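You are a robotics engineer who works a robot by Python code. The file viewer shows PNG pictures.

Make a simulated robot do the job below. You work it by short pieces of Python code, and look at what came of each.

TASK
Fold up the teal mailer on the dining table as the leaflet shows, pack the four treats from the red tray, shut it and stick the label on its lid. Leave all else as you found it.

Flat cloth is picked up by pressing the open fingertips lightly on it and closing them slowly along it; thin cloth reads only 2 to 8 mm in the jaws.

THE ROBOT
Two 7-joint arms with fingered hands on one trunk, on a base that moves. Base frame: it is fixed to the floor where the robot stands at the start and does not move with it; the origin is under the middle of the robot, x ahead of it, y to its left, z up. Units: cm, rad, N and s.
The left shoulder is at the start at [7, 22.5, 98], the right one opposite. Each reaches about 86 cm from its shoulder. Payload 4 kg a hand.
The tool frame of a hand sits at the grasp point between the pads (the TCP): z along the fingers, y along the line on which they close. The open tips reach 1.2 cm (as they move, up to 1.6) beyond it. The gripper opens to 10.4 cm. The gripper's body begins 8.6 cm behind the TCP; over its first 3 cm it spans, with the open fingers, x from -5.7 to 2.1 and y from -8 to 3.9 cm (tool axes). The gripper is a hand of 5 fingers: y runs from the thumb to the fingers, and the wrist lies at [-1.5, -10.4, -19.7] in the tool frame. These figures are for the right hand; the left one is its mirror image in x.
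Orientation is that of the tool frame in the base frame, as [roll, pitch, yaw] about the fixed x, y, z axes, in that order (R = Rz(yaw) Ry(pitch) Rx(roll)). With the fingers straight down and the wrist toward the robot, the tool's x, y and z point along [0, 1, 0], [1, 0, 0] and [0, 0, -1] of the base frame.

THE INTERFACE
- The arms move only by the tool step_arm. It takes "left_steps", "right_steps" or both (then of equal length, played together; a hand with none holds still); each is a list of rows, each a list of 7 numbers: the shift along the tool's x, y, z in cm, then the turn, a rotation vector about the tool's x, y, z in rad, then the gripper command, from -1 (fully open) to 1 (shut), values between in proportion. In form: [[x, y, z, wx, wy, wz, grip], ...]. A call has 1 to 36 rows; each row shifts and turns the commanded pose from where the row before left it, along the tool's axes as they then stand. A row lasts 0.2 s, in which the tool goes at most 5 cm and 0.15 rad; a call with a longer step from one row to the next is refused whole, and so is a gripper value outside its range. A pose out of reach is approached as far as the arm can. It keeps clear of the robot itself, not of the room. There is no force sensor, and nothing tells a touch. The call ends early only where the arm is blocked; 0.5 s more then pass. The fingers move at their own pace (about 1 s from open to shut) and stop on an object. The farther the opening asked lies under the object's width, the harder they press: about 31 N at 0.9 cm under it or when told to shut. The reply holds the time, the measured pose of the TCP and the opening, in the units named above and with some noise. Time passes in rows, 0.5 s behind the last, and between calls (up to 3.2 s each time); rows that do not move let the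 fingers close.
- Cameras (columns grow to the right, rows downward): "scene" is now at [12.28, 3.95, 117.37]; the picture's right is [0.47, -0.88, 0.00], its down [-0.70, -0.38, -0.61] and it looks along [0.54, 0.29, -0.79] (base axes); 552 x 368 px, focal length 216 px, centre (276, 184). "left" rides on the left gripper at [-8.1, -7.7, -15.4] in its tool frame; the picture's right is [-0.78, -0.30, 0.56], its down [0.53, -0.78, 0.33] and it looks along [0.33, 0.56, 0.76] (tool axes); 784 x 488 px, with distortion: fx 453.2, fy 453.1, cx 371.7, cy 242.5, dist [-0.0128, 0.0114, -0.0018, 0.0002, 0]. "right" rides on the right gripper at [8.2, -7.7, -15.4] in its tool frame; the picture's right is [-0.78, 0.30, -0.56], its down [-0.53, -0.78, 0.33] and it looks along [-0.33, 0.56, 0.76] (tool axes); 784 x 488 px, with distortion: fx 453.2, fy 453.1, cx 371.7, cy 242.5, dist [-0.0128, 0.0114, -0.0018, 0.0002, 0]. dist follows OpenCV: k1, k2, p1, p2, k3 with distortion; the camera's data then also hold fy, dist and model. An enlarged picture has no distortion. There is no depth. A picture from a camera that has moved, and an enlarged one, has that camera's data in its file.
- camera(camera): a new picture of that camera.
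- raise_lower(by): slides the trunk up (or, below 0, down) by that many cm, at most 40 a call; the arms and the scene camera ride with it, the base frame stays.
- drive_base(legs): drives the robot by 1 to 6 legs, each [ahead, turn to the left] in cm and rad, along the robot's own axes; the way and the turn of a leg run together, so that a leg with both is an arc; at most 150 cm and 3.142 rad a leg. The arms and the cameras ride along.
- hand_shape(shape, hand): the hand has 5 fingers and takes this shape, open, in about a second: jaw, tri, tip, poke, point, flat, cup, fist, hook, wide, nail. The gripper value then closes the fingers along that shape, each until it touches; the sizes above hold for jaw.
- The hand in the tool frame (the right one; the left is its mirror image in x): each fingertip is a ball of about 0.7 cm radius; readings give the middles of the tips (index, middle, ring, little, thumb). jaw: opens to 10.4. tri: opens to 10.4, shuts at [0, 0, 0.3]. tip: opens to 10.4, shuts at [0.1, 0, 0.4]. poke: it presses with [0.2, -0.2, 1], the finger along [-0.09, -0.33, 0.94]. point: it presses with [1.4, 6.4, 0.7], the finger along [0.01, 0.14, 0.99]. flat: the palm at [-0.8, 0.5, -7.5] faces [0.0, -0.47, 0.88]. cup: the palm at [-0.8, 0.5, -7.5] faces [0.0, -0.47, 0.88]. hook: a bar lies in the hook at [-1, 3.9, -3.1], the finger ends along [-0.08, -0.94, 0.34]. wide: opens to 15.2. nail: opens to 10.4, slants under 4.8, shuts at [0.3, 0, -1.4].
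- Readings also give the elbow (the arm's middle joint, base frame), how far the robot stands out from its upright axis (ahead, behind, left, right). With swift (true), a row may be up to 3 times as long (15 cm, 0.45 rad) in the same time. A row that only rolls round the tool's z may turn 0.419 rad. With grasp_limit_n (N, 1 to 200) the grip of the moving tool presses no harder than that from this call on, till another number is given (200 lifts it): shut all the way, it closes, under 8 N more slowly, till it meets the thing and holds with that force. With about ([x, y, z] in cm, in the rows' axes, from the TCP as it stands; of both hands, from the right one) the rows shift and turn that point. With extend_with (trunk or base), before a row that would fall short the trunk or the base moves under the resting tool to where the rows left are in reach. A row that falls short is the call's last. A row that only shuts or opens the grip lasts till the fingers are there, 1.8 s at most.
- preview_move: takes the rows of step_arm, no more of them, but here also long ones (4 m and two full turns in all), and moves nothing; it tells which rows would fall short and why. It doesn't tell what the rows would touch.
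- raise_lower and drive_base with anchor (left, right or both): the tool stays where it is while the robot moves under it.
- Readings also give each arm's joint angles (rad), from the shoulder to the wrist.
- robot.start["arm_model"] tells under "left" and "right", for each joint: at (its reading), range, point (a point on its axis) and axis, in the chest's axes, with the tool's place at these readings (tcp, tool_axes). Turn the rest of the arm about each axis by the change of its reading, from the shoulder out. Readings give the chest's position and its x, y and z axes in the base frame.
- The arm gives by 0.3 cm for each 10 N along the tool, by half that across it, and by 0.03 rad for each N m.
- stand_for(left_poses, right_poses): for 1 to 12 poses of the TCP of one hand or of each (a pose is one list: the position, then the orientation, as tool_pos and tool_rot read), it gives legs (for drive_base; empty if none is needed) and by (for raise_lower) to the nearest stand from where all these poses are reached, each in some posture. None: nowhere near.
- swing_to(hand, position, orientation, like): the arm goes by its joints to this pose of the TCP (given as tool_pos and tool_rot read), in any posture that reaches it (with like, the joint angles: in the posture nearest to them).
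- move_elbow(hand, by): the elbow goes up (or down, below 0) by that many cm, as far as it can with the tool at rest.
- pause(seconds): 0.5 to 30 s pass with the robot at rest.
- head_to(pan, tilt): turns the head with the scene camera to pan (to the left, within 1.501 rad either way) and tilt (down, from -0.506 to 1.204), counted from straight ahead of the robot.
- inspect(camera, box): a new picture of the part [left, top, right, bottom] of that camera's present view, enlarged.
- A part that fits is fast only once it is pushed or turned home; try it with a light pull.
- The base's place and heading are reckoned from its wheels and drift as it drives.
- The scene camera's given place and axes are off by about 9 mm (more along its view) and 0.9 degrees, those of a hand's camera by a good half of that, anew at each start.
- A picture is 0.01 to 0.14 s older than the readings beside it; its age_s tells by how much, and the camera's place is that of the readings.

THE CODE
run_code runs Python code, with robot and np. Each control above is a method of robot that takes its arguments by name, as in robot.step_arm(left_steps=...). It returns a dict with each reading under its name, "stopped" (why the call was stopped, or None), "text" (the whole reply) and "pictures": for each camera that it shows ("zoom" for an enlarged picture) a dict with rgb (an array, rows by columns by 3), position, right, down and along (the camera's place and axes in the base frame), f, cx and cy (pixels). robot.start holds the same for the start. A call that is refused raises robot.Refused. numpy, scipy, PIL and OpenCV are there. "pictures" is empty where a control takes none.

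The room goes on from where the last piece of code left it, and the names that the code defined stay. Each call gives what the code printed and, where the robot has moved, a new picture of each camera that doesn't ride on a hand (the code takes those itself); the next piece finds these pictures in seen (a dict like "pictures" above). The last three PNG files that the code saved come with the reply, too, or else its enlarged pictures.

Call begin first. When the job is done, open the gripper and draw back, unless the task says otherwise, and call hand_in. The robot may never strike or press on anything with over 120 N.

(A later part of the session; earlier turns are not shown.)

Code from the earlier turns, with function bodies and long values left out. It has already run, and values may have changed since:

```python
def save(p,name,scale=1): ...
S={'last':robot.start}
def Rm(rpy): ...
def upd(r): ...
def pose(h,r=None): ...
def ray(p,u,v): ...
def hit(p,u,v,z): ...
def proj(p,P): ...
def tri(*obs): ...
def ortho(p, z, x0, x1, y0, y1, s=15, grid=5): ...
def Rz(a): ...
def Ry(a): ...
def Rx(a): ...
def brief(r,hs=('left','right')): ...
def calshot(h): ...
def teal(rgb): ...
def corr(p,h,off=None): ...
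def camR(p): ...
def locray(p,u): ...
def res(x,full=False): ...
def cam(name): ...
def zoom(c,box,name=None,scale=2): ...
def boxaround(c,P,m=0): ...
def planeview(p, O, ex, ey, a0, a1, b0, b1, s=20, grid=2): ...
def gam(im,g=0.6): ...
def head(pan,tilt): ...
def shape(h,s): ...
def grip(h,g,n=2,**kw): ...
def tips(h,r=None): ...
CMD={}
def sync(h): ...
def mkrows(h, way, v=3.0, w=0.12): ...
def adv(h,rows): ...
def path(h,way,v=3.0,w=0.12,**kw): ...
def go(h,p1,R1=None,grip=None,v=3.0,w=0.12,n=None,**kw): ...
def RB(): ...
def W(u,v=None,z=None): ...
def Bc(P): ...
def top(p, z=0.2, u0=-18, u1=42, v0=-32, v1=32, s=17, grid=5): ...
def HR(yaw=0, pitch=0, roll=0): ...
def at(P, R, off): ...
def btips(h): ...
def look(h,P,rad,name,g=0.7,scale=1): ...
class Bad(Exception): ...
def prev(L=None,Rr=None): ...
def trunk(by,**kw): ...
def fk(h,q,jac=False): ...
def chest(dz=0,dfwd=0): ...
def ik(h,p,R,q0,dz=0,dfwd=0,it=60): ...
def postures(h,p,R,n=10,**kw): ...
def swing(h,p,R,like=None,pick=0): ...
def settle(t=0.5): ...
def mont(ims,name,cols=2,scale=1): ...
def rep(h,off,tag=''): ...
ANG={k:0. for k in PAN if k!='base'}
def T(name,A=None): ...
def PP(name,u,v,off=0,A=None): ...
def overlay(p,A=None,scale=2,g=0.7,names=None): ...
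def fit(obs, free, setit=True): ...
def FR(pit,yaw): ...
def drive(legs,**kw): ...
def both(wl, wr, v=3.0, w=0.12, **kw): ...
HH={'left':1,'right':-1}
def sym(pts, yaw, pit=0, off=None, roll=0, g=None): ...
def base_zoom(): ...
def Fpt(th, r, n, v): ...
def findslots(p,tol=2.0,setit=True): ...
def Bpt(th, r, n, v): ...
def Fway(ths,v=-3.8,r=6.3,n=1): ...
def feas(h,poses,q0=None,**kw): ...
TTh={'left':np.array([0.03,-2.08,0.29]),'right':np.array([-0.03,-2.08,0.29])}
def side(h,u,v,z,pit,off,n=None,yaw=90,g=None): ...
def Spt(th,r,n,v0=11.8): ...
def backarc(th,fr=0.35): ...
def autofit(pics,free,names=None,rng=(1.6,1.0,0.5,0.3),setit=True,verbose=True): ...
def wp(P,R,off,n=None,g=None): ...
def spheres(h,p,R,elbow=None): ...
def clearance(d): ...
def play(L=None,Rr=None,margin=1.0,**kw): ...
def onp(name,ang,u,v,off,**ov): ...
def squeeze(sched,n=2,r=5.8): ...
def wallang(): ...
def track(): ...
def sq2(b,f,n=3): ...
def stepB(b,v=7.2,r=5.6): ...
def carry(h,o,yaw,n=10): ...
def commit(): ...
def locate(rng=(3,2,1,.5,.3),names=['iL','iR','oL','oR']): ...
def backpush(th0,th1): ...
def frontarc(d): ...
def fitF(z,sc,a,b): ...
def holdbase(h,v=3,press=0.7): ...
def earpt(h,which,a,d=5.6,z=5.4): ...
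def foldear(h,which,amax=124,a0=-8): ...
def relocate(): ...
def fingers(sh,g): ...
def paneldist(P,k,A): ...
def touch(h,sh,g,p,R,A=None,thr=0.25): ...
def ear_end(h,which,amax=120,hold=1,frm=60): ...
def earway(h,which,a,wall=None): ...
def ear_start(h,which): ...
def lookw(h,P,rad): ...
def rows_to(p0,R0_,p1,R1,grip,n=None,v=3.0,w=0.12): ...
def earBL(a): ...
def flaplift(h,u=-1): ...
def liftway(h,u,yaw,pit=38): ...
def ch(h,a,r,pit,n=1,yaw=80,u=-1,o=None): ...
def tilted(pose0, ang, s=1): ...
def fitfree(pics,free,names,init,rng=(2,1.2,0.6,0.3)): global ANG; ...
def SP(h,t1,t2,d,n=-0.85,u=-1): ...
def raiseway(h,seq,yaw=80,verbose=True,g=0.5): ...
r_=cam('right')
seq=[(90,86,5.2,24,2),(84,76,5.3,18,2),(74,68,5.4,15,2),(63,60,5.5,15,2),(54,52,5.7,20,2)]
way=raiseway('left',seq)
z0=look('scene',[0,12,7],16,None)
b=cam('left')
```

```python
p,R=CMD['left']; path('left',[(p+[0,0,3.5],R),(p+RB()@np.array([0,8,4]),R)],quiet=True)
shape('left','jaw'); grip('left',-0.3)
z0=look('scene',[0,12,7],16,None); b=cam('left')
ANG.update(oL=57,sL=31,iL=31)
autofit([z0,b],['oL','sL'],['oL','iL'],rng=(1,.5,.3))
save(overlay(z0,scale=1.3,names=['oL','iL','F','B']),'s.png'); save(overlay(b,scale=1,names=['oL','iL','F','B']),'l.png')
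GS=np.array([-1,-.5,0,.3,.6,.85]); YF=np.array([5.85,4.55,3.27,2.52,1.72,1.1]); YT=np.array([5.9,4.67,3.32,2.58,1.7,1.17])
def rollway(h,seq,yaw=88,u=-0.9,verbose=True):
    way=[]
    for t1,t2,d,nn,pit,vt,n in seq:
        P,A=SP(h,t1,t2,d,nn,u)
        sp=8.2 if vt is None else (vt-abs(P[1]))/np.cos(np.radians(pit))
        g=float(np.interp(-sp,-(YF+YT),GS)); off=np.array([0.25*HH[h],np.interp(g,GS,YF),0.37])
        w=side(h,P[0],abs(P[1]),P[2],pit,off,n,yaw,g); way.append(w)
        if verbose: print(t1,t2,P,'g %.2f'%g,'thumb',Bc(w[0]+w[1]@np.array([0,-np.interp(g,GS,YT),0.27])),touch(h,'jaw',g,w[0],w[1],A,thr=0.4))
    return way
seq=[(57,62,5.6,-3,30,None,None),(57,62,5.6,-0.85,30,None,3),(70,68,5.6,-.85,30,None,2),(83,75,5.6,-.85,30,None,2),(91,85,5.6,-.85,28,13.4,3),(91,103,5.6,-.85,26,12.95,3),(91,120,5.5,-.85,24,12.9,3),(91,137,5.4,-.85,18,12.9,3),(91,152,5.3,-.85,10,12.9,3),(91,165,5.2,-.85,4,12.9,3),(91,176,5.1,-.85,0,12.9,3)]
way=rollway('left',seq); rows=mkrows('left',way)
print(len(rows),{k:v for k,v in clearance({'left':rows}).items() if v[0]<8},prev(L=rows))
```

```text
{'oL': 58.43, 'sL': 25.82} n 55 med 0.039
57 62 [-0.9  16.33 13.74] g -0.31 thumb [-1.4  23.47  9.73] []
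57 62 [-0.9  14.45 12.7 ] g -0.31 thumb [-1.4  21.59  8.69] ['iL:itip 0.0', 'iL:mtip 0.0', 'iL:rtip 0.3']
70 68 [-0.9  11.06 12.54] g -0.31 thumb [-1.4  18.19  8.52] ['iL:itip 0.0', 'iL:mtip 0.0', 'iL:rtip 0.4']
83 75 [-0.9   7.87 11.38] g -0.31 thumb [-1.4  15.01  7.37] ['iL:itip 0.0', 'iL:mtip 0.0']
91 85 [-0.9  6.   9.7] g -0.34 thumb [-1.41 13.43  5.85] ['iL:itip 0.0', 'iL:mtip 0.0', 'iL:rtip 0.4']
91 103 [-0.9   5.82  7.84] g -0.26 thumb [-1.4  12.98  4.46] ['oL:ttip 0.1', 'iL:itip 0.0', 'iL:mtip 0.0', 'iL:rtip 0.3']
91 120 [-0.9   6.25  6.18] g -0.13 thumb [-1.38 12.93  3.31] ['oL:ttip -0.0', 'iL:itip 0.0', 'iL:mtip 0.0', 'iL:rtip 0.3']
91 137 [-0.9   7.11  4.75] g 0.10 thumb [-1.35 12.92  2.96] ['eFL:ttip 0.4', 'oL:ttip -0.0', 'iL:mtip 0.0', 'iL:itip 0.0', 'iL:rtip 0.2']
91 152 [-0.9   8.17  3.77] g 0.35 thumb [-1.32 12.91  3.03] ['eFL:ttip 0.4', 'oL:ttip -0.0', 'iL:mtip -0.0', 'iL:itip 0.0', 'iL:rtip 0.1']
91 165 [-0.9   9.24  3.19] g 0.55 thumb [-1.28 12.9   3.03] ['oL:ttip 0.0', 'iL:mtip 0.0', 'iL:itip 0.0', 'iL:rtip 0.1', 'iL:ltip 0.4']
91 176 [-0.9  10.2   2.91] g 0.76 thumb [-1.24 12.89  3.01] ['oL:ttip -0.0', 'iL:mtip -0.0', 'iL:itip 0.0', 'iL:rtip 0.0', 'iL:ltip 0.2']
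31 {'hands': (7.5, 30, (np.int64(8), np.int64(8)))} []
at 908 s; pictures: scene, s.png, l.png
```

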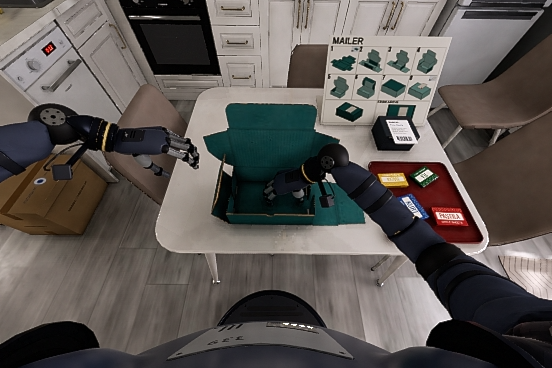

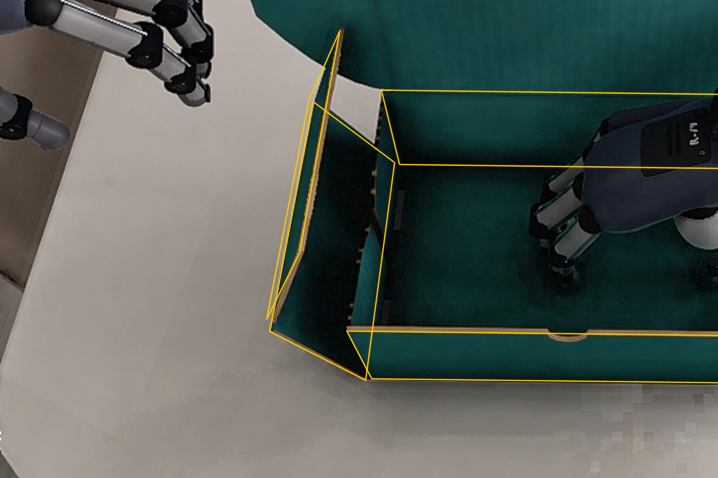

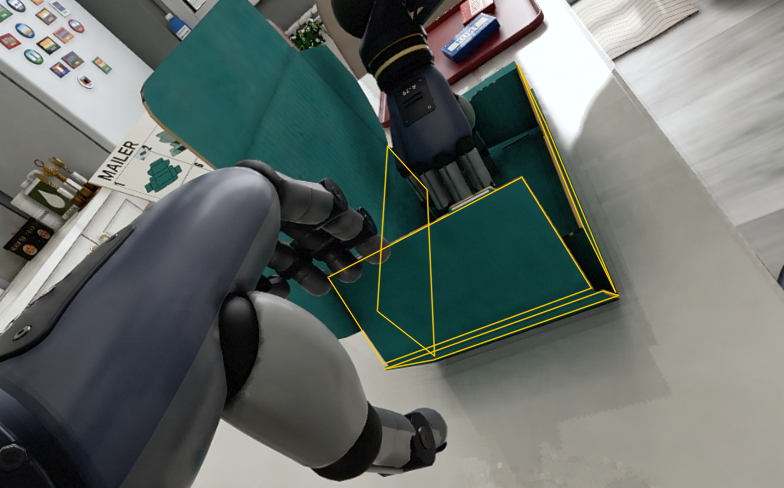

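```python
seqA=[(57,60,5.6,-3,30,None,None),(57,60,5.6,-0.85,30,None,3),(70,68,5.6,-.85,30,None,2),(83,75,5.6,-.85,30,None,2),(91,85,5.6,-.85,28,13.25,3),(91,103,5.6,-.85,26,13.0,3),(91,112,5.55,-.85,25,12.95,1),(91,120,5.5,-.85,24,12.95,1)]
way=rollway('left',seqA,verbose=False); print([round(w[2],2) for w in way])
path('left',way,quiet=True); settle(); print(btips('left'))
z0=look('scene',[0,10,5],12,None); b=cam('left'); r_=cam('right')
ANG.update(oL=91,sL=60,iL=60)
N_=['oL','iL','F']
save(overlay(z0,scale=1.3,names=N_),'s.png'); save(overlay(b,scale=1,names=N_),'l.png'); save(overlay(r_,scale=1,names=N_),'r.png')
```

```text
[-0.31, -0.31, -0.31, -0.31, -0.31, -0.27, -0.21, -0.14]
[[-1.64  6.3   6.05]
 [ 0.02  6.36  6.09]
 [ 1.59  6.87  6.3 ]
 [ 3.14  7.29  7.41]
 [-1.34 12.92  3.22]]
at 912 s; pictures: scene, s.png, l.png, r.png
```

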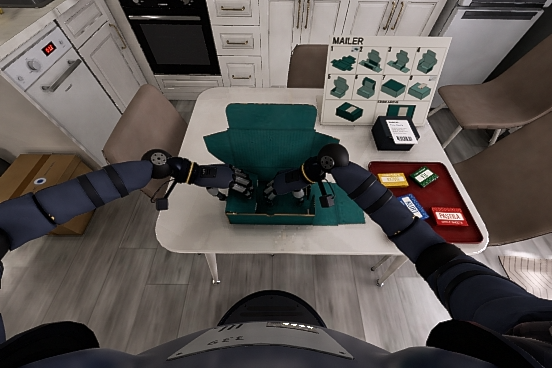

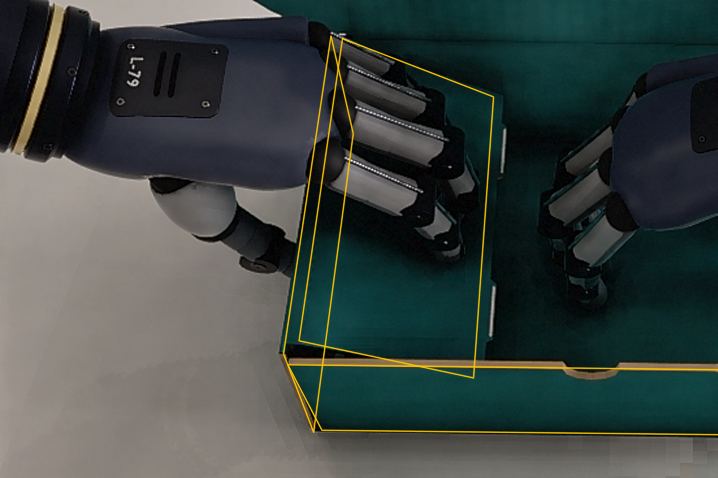

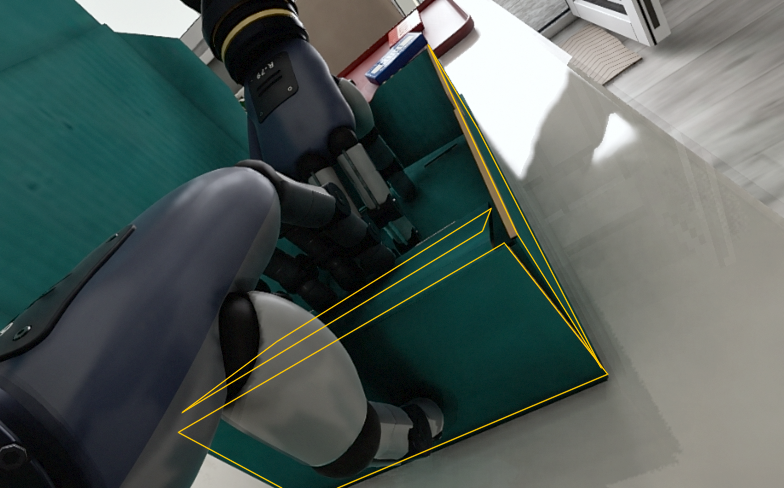

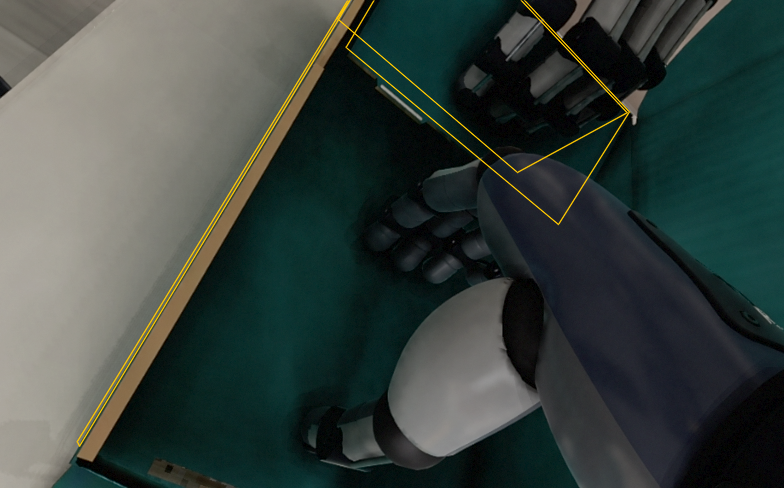

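```python
def rollseq(a,b,step=5):
    out=[]
    for t in np.arange(a,b+0.1,step):
        out.append((91,t,float(np.interp(t,[120,176],[5.5,5.2])),-.85,float(np.interp(t,[120,137,152,165,176],[24,18,10,4,0])),12.92,1))
    return out
way=rollway('left',rollseq(125,160),verbose=False); print([round(w[2],2) for w in way])
path('left',way,quiet=True); settle(); print(btips('left'))
z0=look('scene',[0,10,3],10,None); b=cam('left'); r_=cam('right')
ANG.update(oL=91,sL=80,iL=80)
save(overlay(z0,scale=1.3,names=N_),'s.png'); save(overlay(b,scale=1,names=N_),'l.png'); save(overlay(r_,scale=1,names=N_),'r.png')
```

```text
[-0.07, -0.01, 0.07, 0.15, 0.23, 0.32, 0.39, 0.47]
[[-1.74  9.2   3.33]
 [-0.01  9.17  3.3 ]
 [ 1.52  8.85  3.68]
 [ 3.21  9.57  4.83]
 [-1.26 12.78  3.07]]
at 915 s; pictures: scene, s.png, l.png, r.png
```

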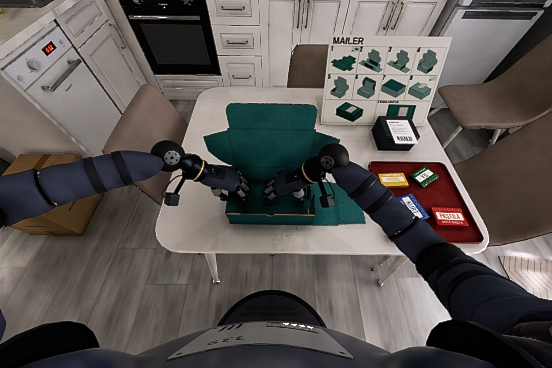

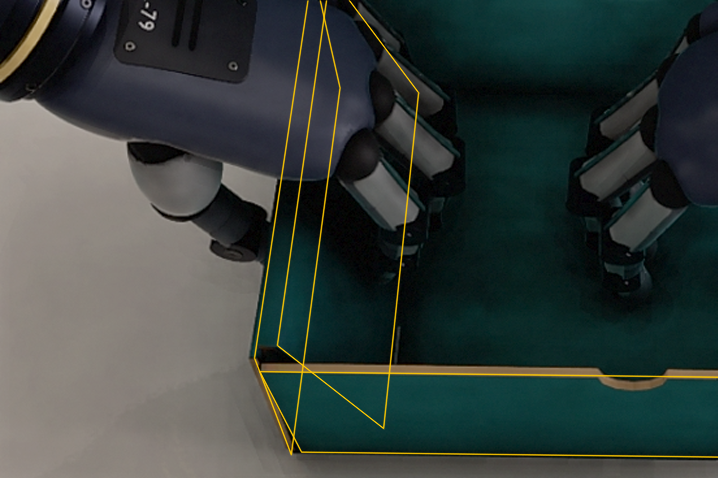

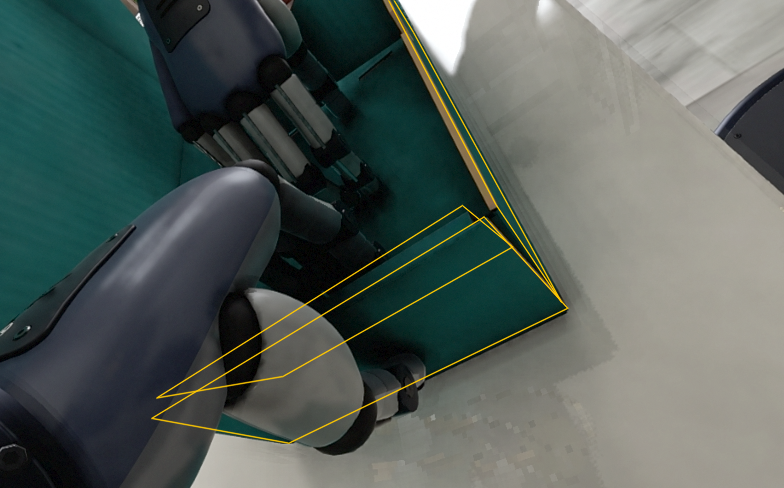

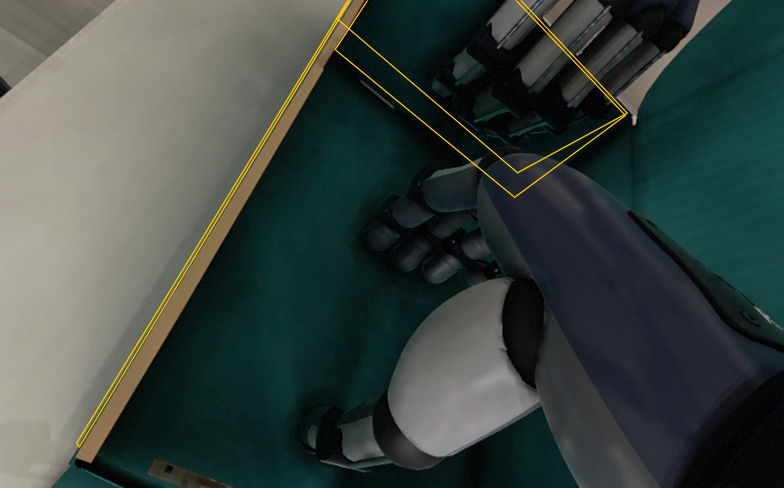

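```python
way=rollway('left',rollseq(165,175),verbose=False); print([round(w[2],2) for w in way])
path('left',way,quiet=True)
go('left',W(-1.15,11.8,3.15),HR(-88,0),grip=0.9,n=3)
grip('left',1,n=3); settle(); print(btips('left'),S['last']['left_gripper_width'])
a=look('right',[-4,11.3,0.5],3,None); c=look('scene',[0,11,1],7,None)
save(gam(a['rgb'],0.45),'r.png'); save(gam(c['rgb'],0.45),'s.png',1.5)
```

```text
[0.55, 0.63, 0.73]
l [-1.17 11.27  3.49] err [-0.02 -0.53  0.34] rot [-0.6  0.1 -0.2] w 2.23 t 917.2
[[-1.82  9.55  2.99]
 [-0.13  9.55  2.93]
 [ 1.53  9.55  3.31]
 [ 2.95  9.81  4.56]
 [-1.28 12.88  3.18]] 2.22
at 919 s; pictures: scene, r.png, s.png
```

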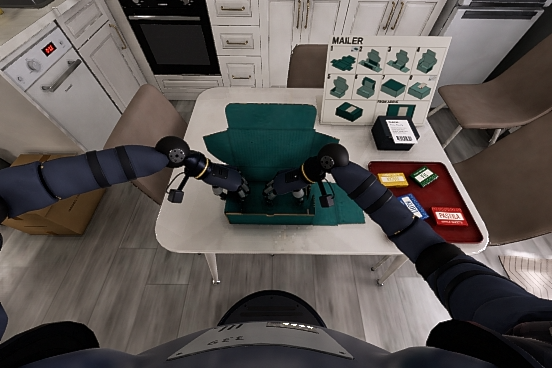

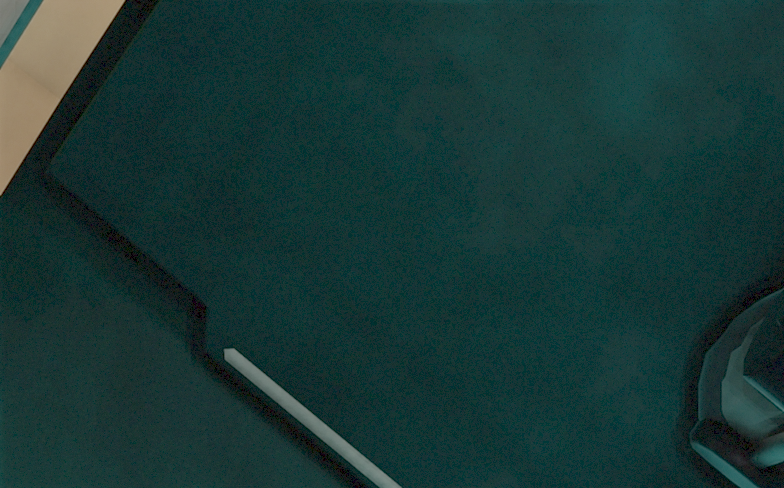

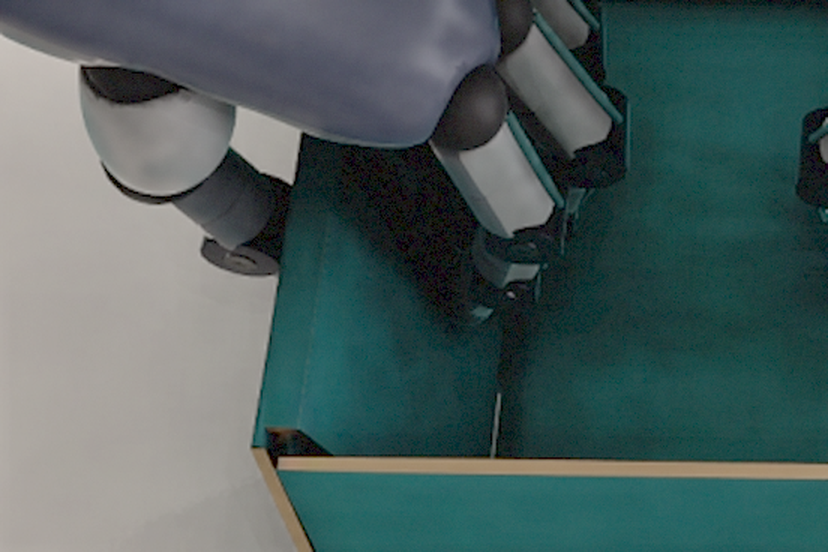

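```python
ANG.update(oL=91,sL=85,iL=80)
l1=look('left',[-7,11.6,7.7],2.2,None); l2=cam('left'); s1=look('scene',[-6,11.5,7],3.5,None); r2=cam('right')
N2=['oL','sL','iL','F','base']
mont([overlay(l1,scale=1,g=0.5,names=N2),overlay(l2,scale=1,g=0.5,names=N2),overlay(a,scale=1,g=0.45,names=N2),overlay(r2,scale=1,g=0.5,names=N2)],'m.png',2)
save(overlay(s1,scale=1.5,g=0.5,names=N2),'s.png')
print(Bc(pose('right')[0]),Bc(CMD['right'][0]),Bc(pose('left')[0]),Bc(CMD['left'][0]))
```

```text
[-0.64 -4.04  1.32] [-0.79 -4.41  0.6 ] [-1.23 11.39  3.31] [-1.15 11.8   3.15]
at 919 s; pictures: m.png, s.png
```

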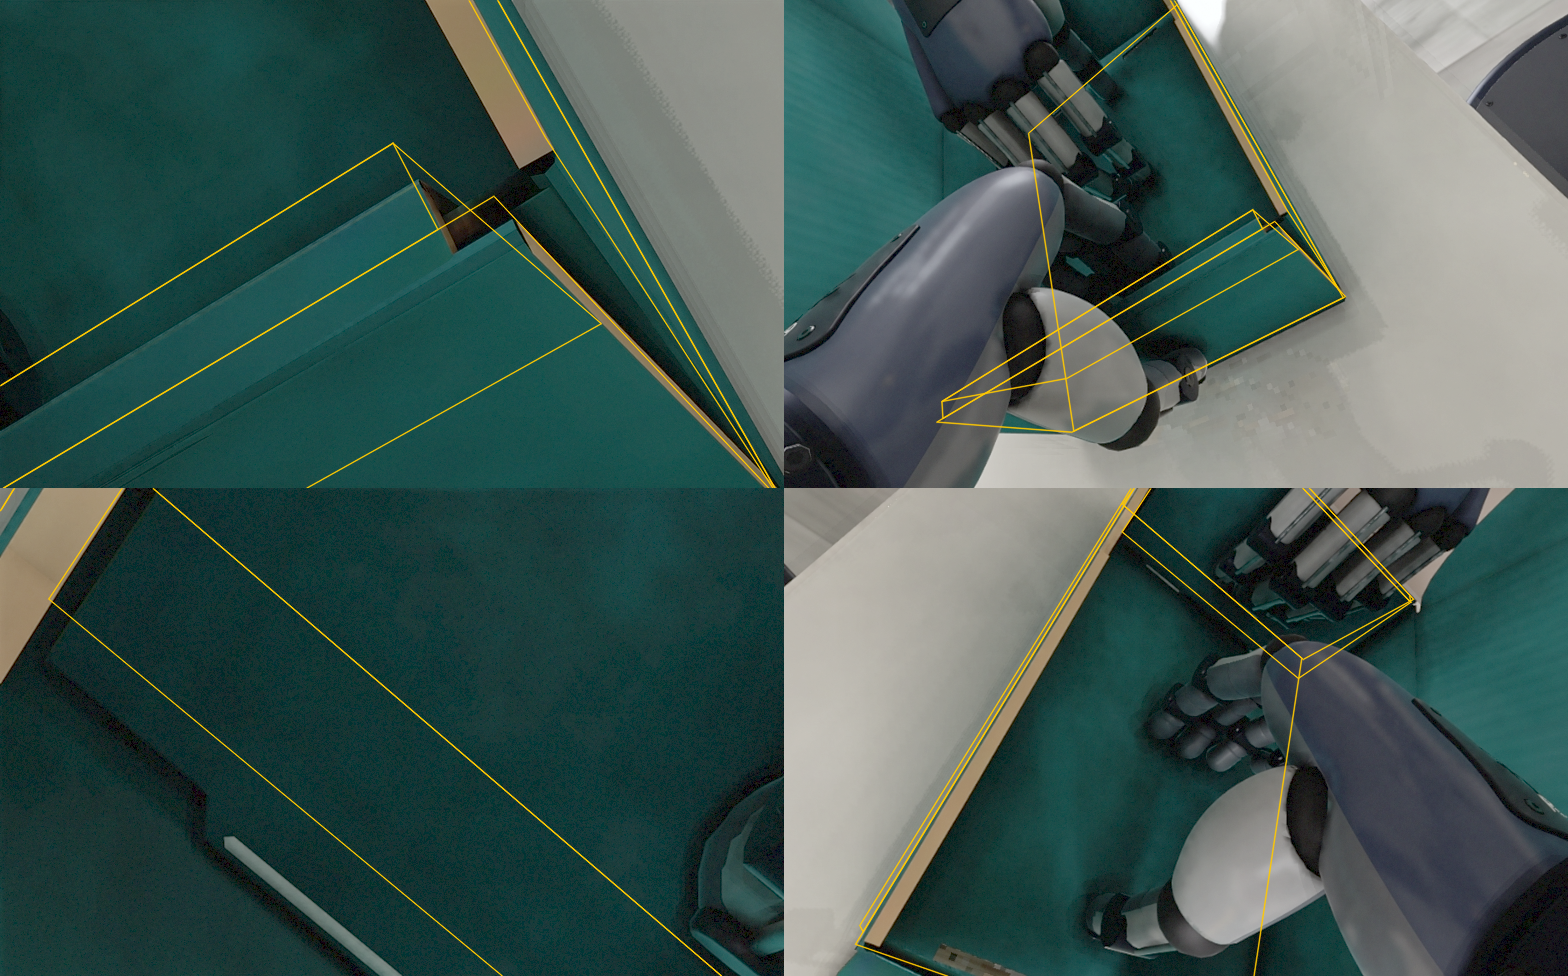

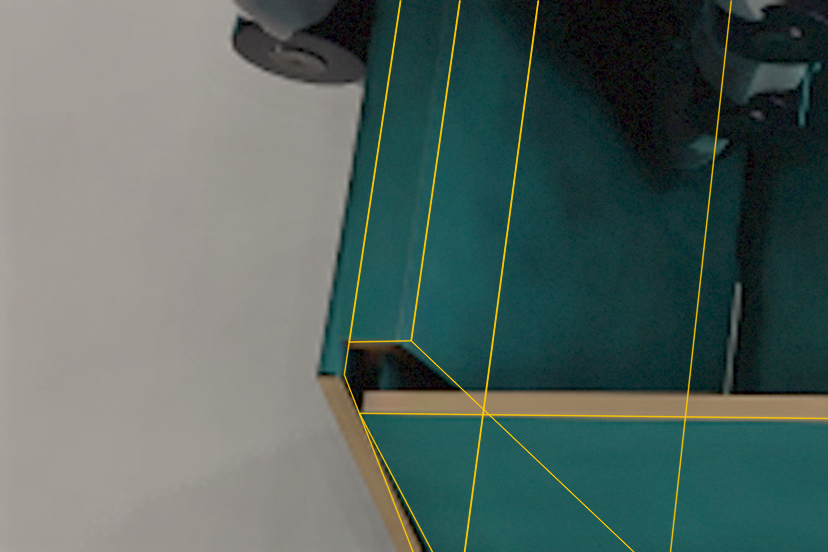

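```python
def vz(*obs):
    A=np.zeros((2,2));bb=np.zeros(2)
    for p,c,r in obs:
        o_,d=ray(p,c,r); o_=Bc(o_)[1:]; d=(RB().T@d)[1:]; d=d/np.linalg.norm(d); M=np.eye(2)-np.outer(d,d); A+=M; bb+=M@o_
    return np.linalg.solve(A,bb)
print('capsule',vz((a,300,410),(s1,733/1.5,340/1.5)))
print('tab lower edge',vz((a,260,398),(s1,742/1.5,340/1.5)))
print('panel edge',vz((a,130,242),(s1,742/1.5,220/1.5)))
print('strip inner top',vz((l1,415,182),(s1,398/1.5,341/1.5)))
print('outer wall top-out',vz((l1,512,233),(s1,318/1.5,376/1.5)))
print('front wall top corner',Bc(tri((l1,553,150),(s1,362/1.5,413/1.5))[0]))
print(Bc(a['position']),Bc(s1['position']),Bc(l1['position']))
t=look('right',[-4,9.3,0.4],1.3,None); save(gam(t['rgb'],0.4),'r.png',1.3)
```

```text
capsule [9.04 0.36]
tab lower edge [8.93 0.28]
panel edge [9.05 0.56]
strip inner top [11.51  7.76]
outer wall top-out [12.3   7.93]
front wall top corner [-8.15 11.81  7.74]
[ -8.61 -11.94  16.89] [-32.86  -1.22  60.44] [-9.36 18.79 19.24]
at 919 s; pictures: r.png
```

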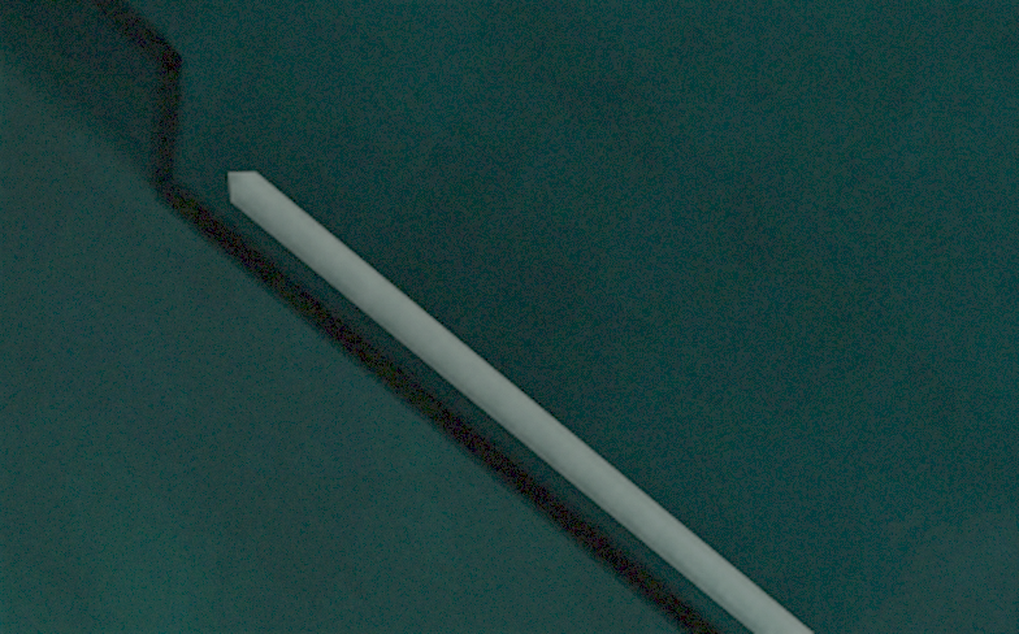

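```python
h='left'
go(h,W(-1.15,11.3,3.4),HR(-88,0),n=2,quiet=True); settle(); print(btips(h)[[0,1,4]].ravel(),S['last']['left_gripper_width'])
th=np.array([0,-1.65,0.25]); Pt=Bc(CMD[h][0]+CMD[h][1]@th); print(Pt)
path(h,[(at(Pt+[0,0,0.1],HR(-88,7),th),HR(-88,7),1,3),(at(Pt+[0,0.1,0.15],HR(-88,14),th),HR(-88,14),1,3)]); settle()
print(btips(h)[[0,1,4]].ravel(),S['last']['left_gripper_width'])
a=look('right',[-4,10.3,0.5],3,None); s1=look('scene',[-4,11,4],6,None)
save(gam(a['rgb'],0.45),'r.png'); save(gam(s1['rgb'],0.45),'s.png',1.5)
```

```text
[-1.88  9.38  3.24 -0.08  9.3   3.23 -1.39 12.74  3.27] 2.19
[-1.21 12.95  3.15]
l [-1.14 11.43  3.62] err [ 0.01 -0.08 -0.32] rot [ 0.6  0.  -0.2] w 1.87 t 921.4
[-1.68  9.9   3.73 -0.02  9.82  3.63 -1.27 12.57  3.25] 1.87
at 922 s; pictures: scene, r.png, s.png
```

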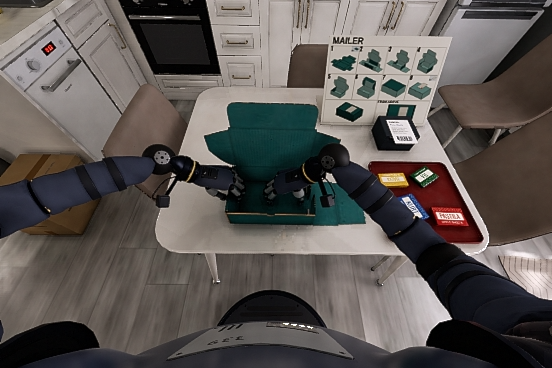

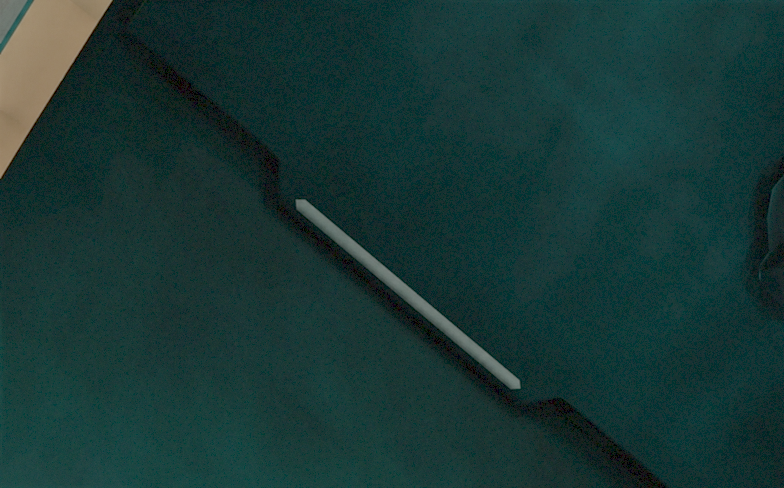

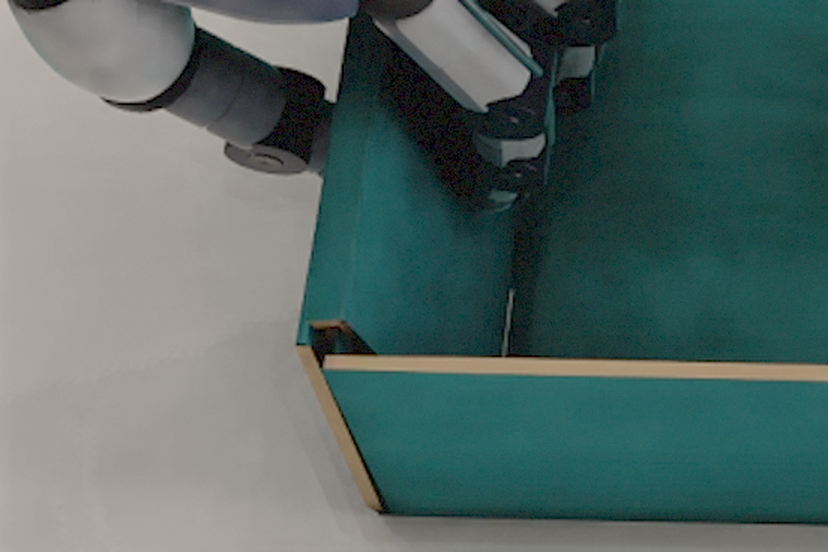

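```python
print('capsule',vz((a,400,290),(s1,509/1.5,325/1.5)))
path(h,[(at(Pt+[0,0.25,0.15],HR(-88,22),th),HR(-88,22),1,3),(at(Pt+[0,0.4,0.1],HR(-88,28),th),HR(-88,28),1,3)]); settle()
print(btips(h)[[0,1,4]].ravel(),S['last']['left_gripper_width'])
a=look('right',[-4,10.3,0.5],3,None); s1=look('scene',[-4,11,4],6,None)
save(gam(a['rgb'],0.45),'r.png'); save(gam(s1['rgb'],0.45),'s.png',1.5)
```

```text
capsule [9.85 0.42]
l [-1.32 11.72  3.82] err [-0.15 -0.29 -0.43] rot [ 1.4  0.  -1.1] w 1.44 t 923.3
[-1.84 10.49  4.07 -0.09 10.43  4.02 -1.18 12.76  3.2 ] 1.43
at 924 s; pictures: scene, r.png, s.png
```

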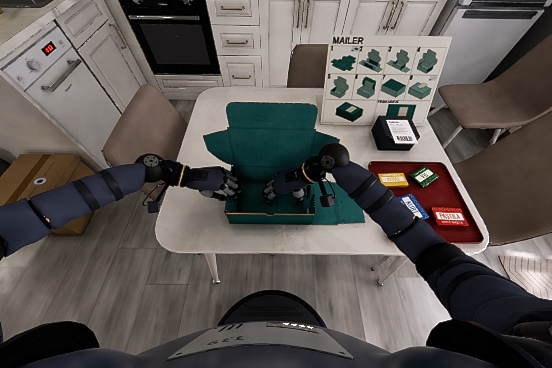

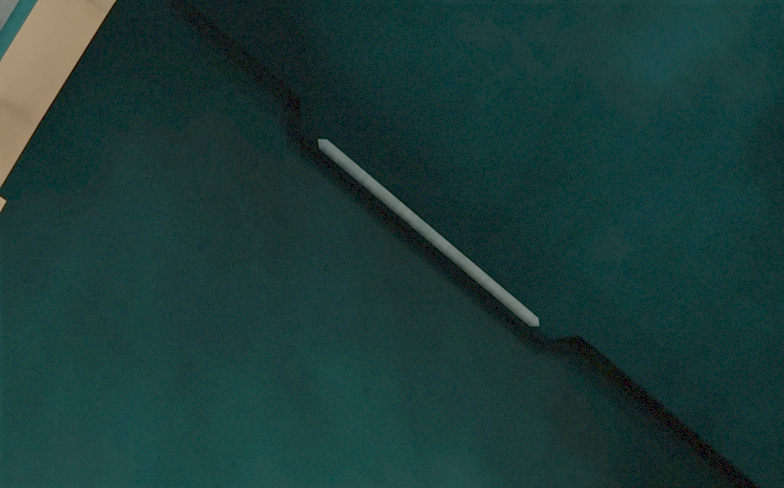

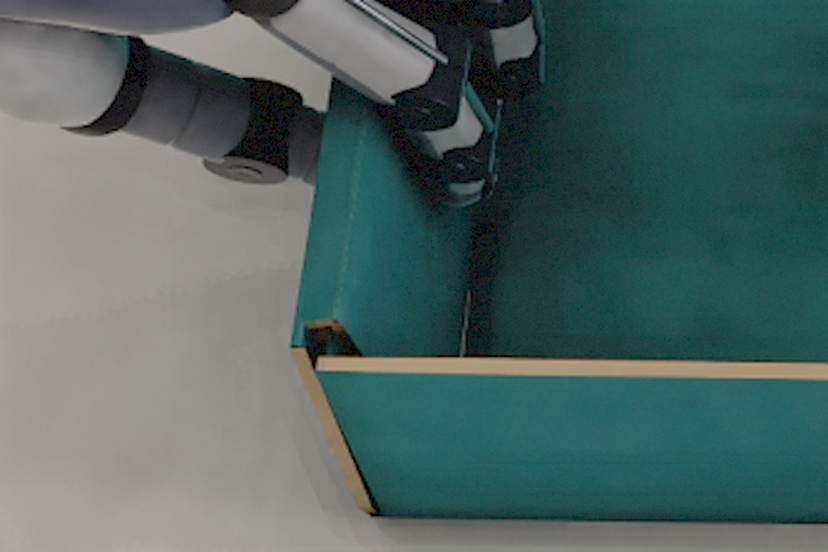

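```python
print('capsule',vz((a,430,234),(s1,466/1.5,325/1.5)))
print('front wall top corner v',Bc(hit(s1,318/1.5,372/1.5,82.74)))
print(touch(h,'jaw',0.8,*pose(h),dict(ANG,oL=90,sL=80,iL=95),thr=0.5))
r2=cam('right'); save(overlay(r2,scale=1.5,g=0.5,names=['base','F','oL']),'r.png')
print(Bc(pose('right')[0]))
```

```text
capsule [10.69  0.41]
front wall top corner v [-7.99 11.78  7.74]
['eFL:ttip 0.2', 'eFL:i1.3 0.4', 'eFL:mtip 0.4', 'eBL:l1.7 -0.6', 'eBL:rtip 0.2', 'oL:l1.3 -0.3', 'oL:ttip -0.2', 'sL:l1.3 -0.7', 'sL:i0.8 -0.0', 'sL:r1.3 0.3', 'iL:l1.7 -0.7', 'iL:rtip -0.3', 'iL:mtip -0.2', 'iL:itip -0.2']
[-0.64 -4.2   1.36]
at 924 s; pictures: r.png
```

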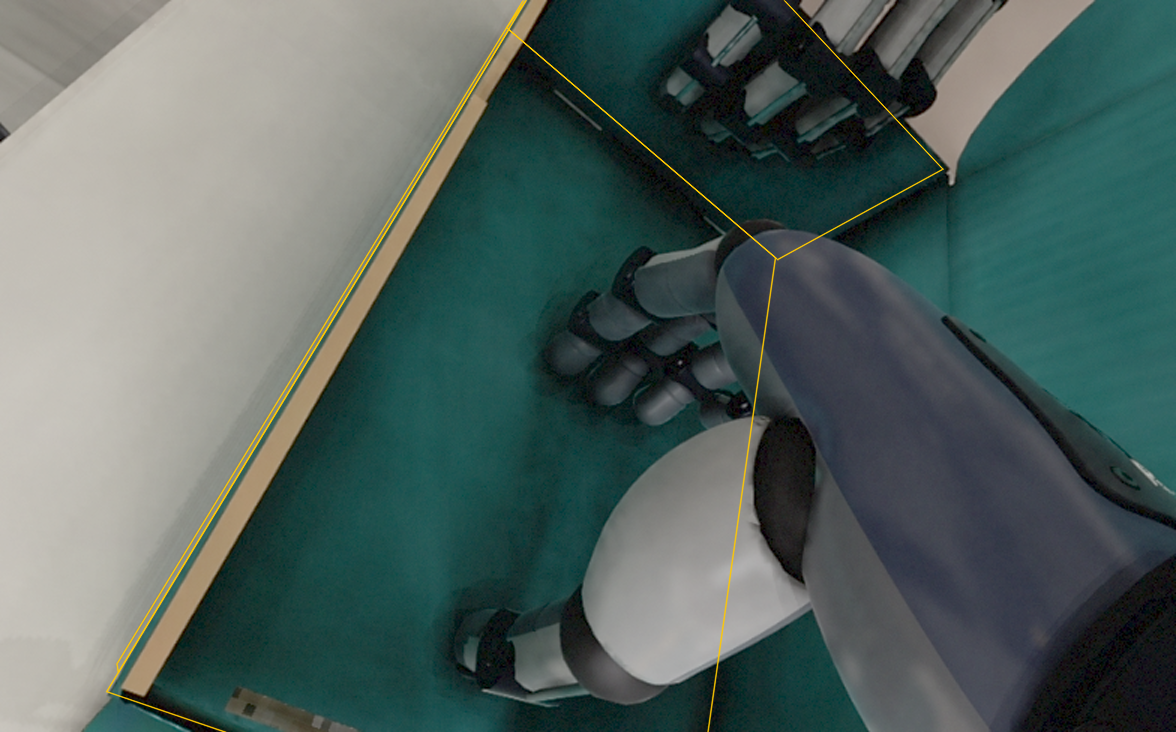

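```python
A_=dict(ANG,oL=90,sL=80,iL=95)
for pit in (-10,0,10,15):
    print(pit,touch(h,'jaw',0.75,W(-1.15,11.6,2.6),HR(-88,pit),A_,thr=0.5))
sync(h); grip(h,0.55,n=2)
path(h,[(W(-1.15,11.6,3.4),HR(-88,8),0.55,3),(W(-1.15,11.55,2.5),HR(-88,-8),0.55,3)],quiet=True); settle()
print(btips(h)[[0,1,4]].ravel(),S['last']['left_gripper_width'])
a=look('right',[-4,10.3,0.5],3,None); s1=look('scene',[-4,11,4],6,None)
save(gam(a['rgb'],0.45),'r.png'); save(gam(s1['rgb'],0.45),'s.png',1.5)
```

```text
-10 ['oL:ttip 0.1', 'iL:mtip -0.3', 'iL:itip -0.2', 'iL:rtip -0.2', 'iL:ltip 0.3']
0 ['eFL:ttip 0.5', 'oL:ttip 0.0', 'iL:mtip -0.2', 'iL:itip -0.1', 'iL:rtip -0.1', 'iL:ltip 0.1']
10 ['eFL:ttip 0.4', 'oL:ttip -0.0', 'sL:l0.8 0.3', 'iL:mtip -0.1', 'iL:rtip -0.1', 'iL:ltip -0.1', 'iL:itip -0.1']
15 ['eFL:ttip 0.4', 'eBL:l1.0 0.1', 'oL:ttip -0.1', 'oL:l0.8 0.5', 'sL:l0.8 -0.1', 'iL:ltip -0.2', 'iL:rtip -0.1', 'iL:mtip -0.1', 'iL:itip -0.0']
[-1.7   9.65  1.84  0.23  9.84  1.73 -1.03 13.58  2.39] 2.38
at 927 s; pictures: scene, r.png, s.png
```

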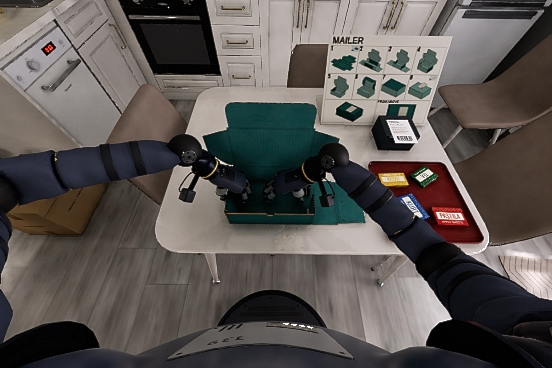

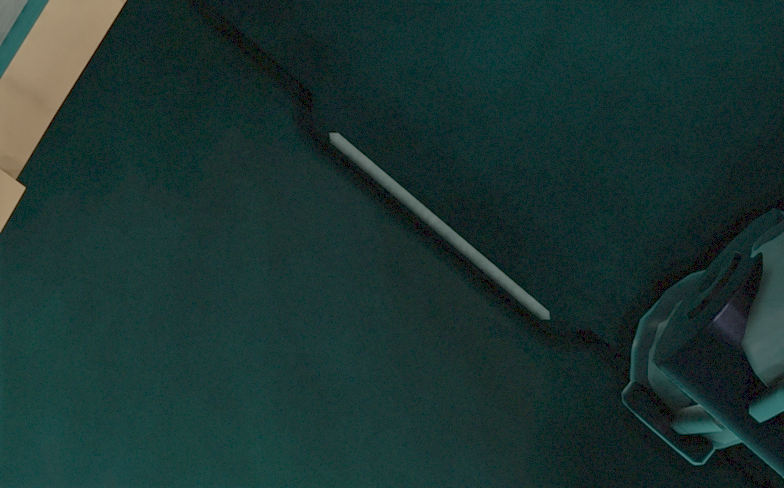

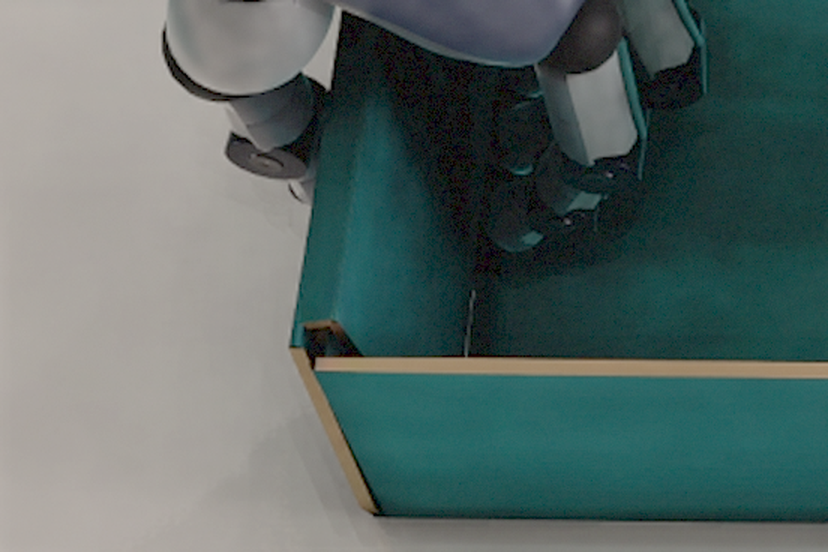

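```python
go(h,W(-1.15,11.7,2.5),HR(-88,-8),grip=1,n=4,quiet=True); settle(); print(btips(h)[[0,1,4]].ravel(),S['last']['left_gripper_width'])
go(h,W(-1.15,11.8,2.65),HR(-88,6),grip=1,n=4); settle(); print(btips(h)[[0,1,4]].ravel(),S['last']['left_gripper_width'])
a=look('right',[-4,10.8,0.5],3,None); s1=look('scene',[-4,11,4],6,None)
save(gam(a['rgb'],0.45),'r.png'); save(gam(s1['rgb'],0.45),'s.png',1.5)
```

```text
[-1.83 11.07  2.06 -0.05 11.11  1.9  -1.23 12.97  2.27] 0.89
l [-1.21 11.78  2.42] err [-0.06 -0.02 -0.23] rot [ 0.3  0.1 -0.5] w 0.84 t 930.8
[-1.83 10.8   2.21 -0.09 10.89  2.19 -1.15 12.81  2.23] 0.84
at 931 s; pictures: scene, r.png, s.png
```

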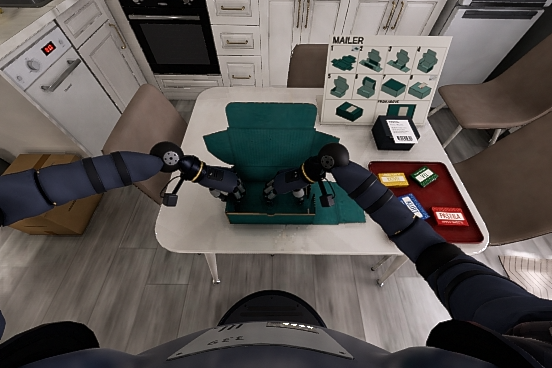

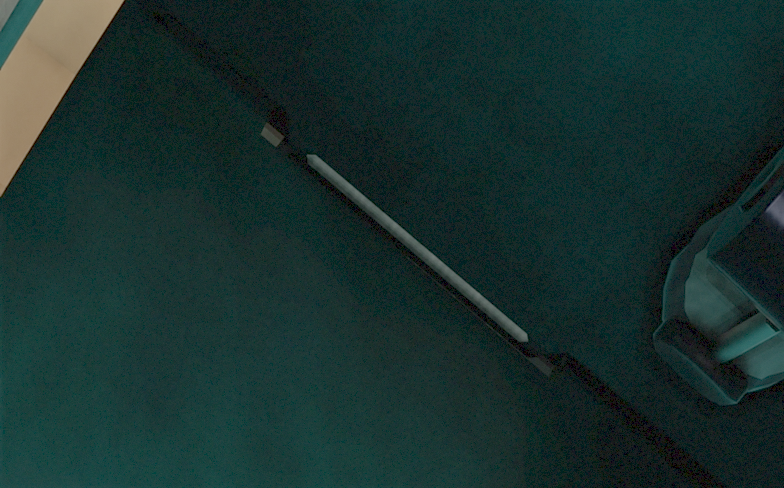

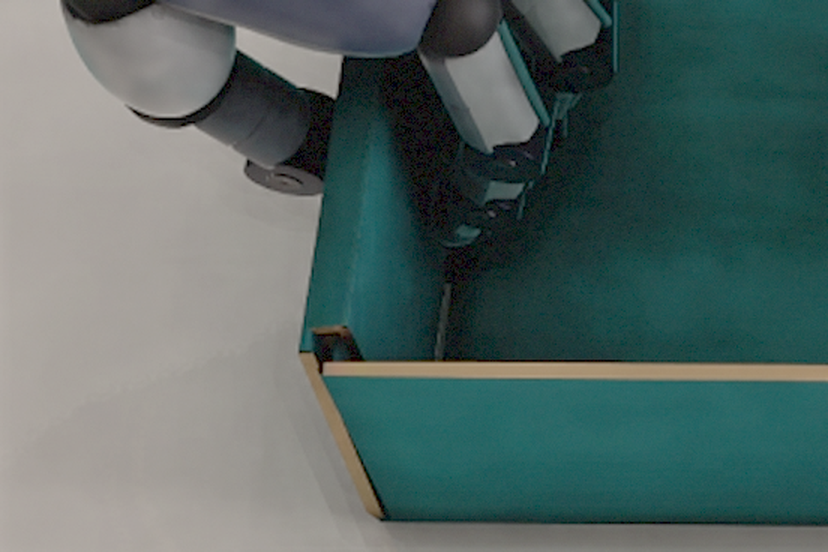

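```python
go(h,W(-1.15,11.8,2.15),HR(-88,-8),grip=1,n=4); settle(); print(btips(h)[[0,1,4]].ravel(),S['last']['left_gripper_width'])
a0=look('right',[-4,10.8,0.5],3,None)
sync(h); grip(h,0.3,n=3); settle(1)
a=look('right',[-4,10.8,0.5],3,None); s1=look('scene',[-4,11,4],6,None)
mont([gam(a0['rgb'],0.45),gam(a['rgb'],0.45)],'r.png',2); save(gam(s1['rgb'],0.45),'s.png',1.5)
```

```text
l [-1.06 11.68  2.37] err [ 0.09 -0.12  0.22] rot [-0.1 -0.1 -0.1] w 0.77 t 932.5
[-1.7  10.9   1.97  0.05 10.87  1.93 -1.07 12.81  2.35] 0.71
at 936 s; pictures: scene, r.png, s.png
```

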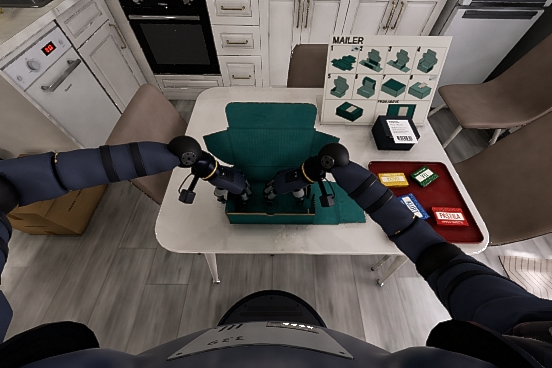

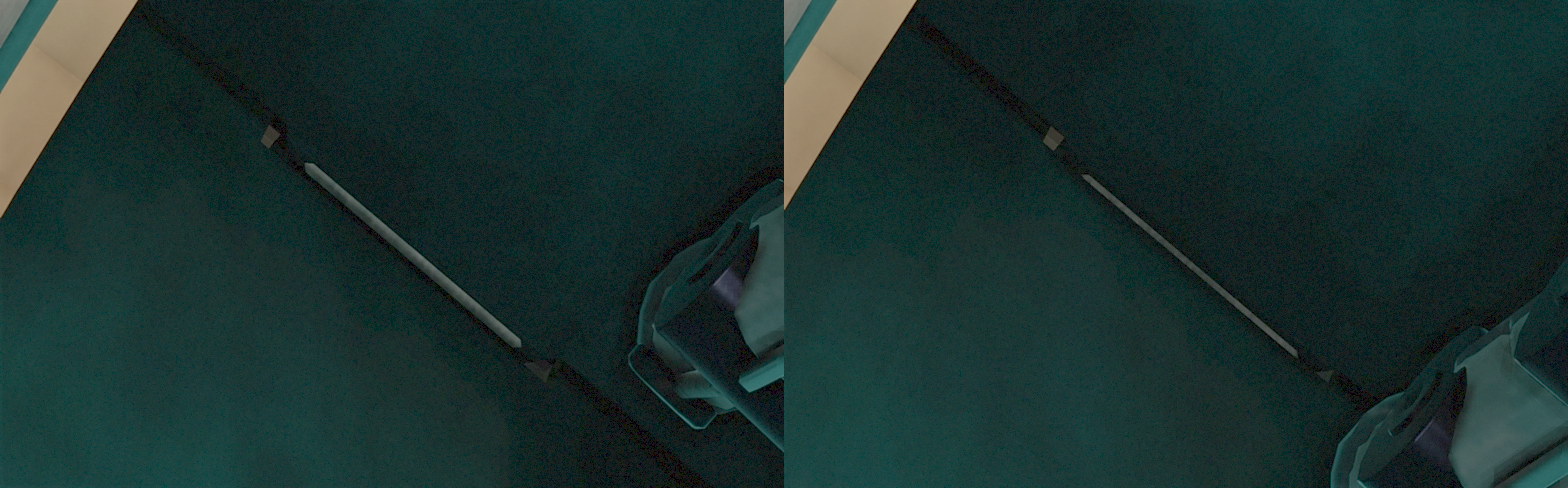

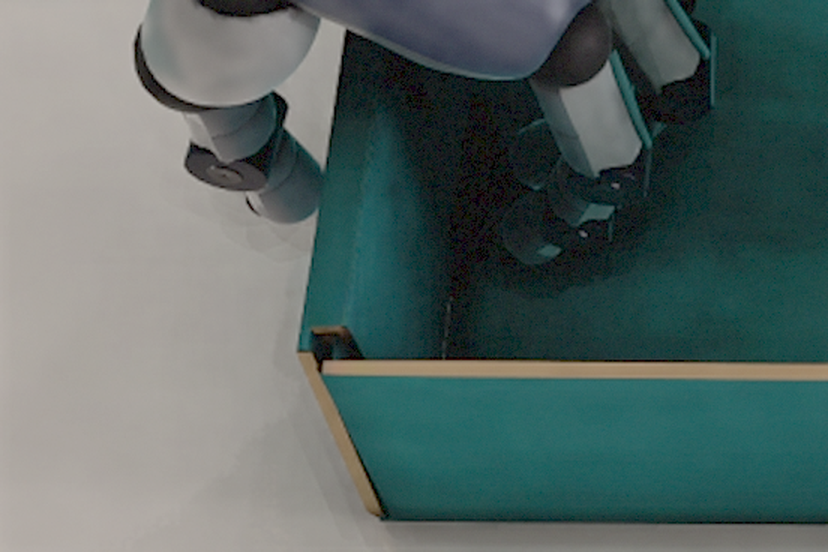

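```python
path(h,[(W(-1.15,11.7,11),HR(-88,0),0.3)],quiet=True)
s0=look('scene',[0,11,3],8,None)
# fingertips on the inner half of the strip
off=np.array([0.25,2.52,0.37]); R=HR(-88,0)
path(h,[(at([-0.8,11.55,10],R,off),R),(at([-0.8,11.55,8.45],R,off),R,None,4)],quiet=True); rep(h,off)
path(h,[(at([-0.8,11.55,11],R,off),R),(W(-1,20,14),HR(-88,10))],quiet=True); settle()
a=look('right',[-4,10.8,0.5],3,None); a2=look('right',[4,10.8,0.5],3,None); s1=look('scene',[0,11,3],8,None)
mont([gam(a['rgb'],0.45),gam(a2['rgb'],0.45)],'r.png',2); mont([gam(s0['rgb'],0.45),gam(s1['rgb'],0.45)],'s.png',2,1.4)
```

```text
cmd [-0.8  11.55  8.45] is [-0.87 11.42  8.72] tips [-1.58 11.3   8.61 -1.28 16.52  8.76]
at 941 s; pictures: scene, r.png, s.png
```

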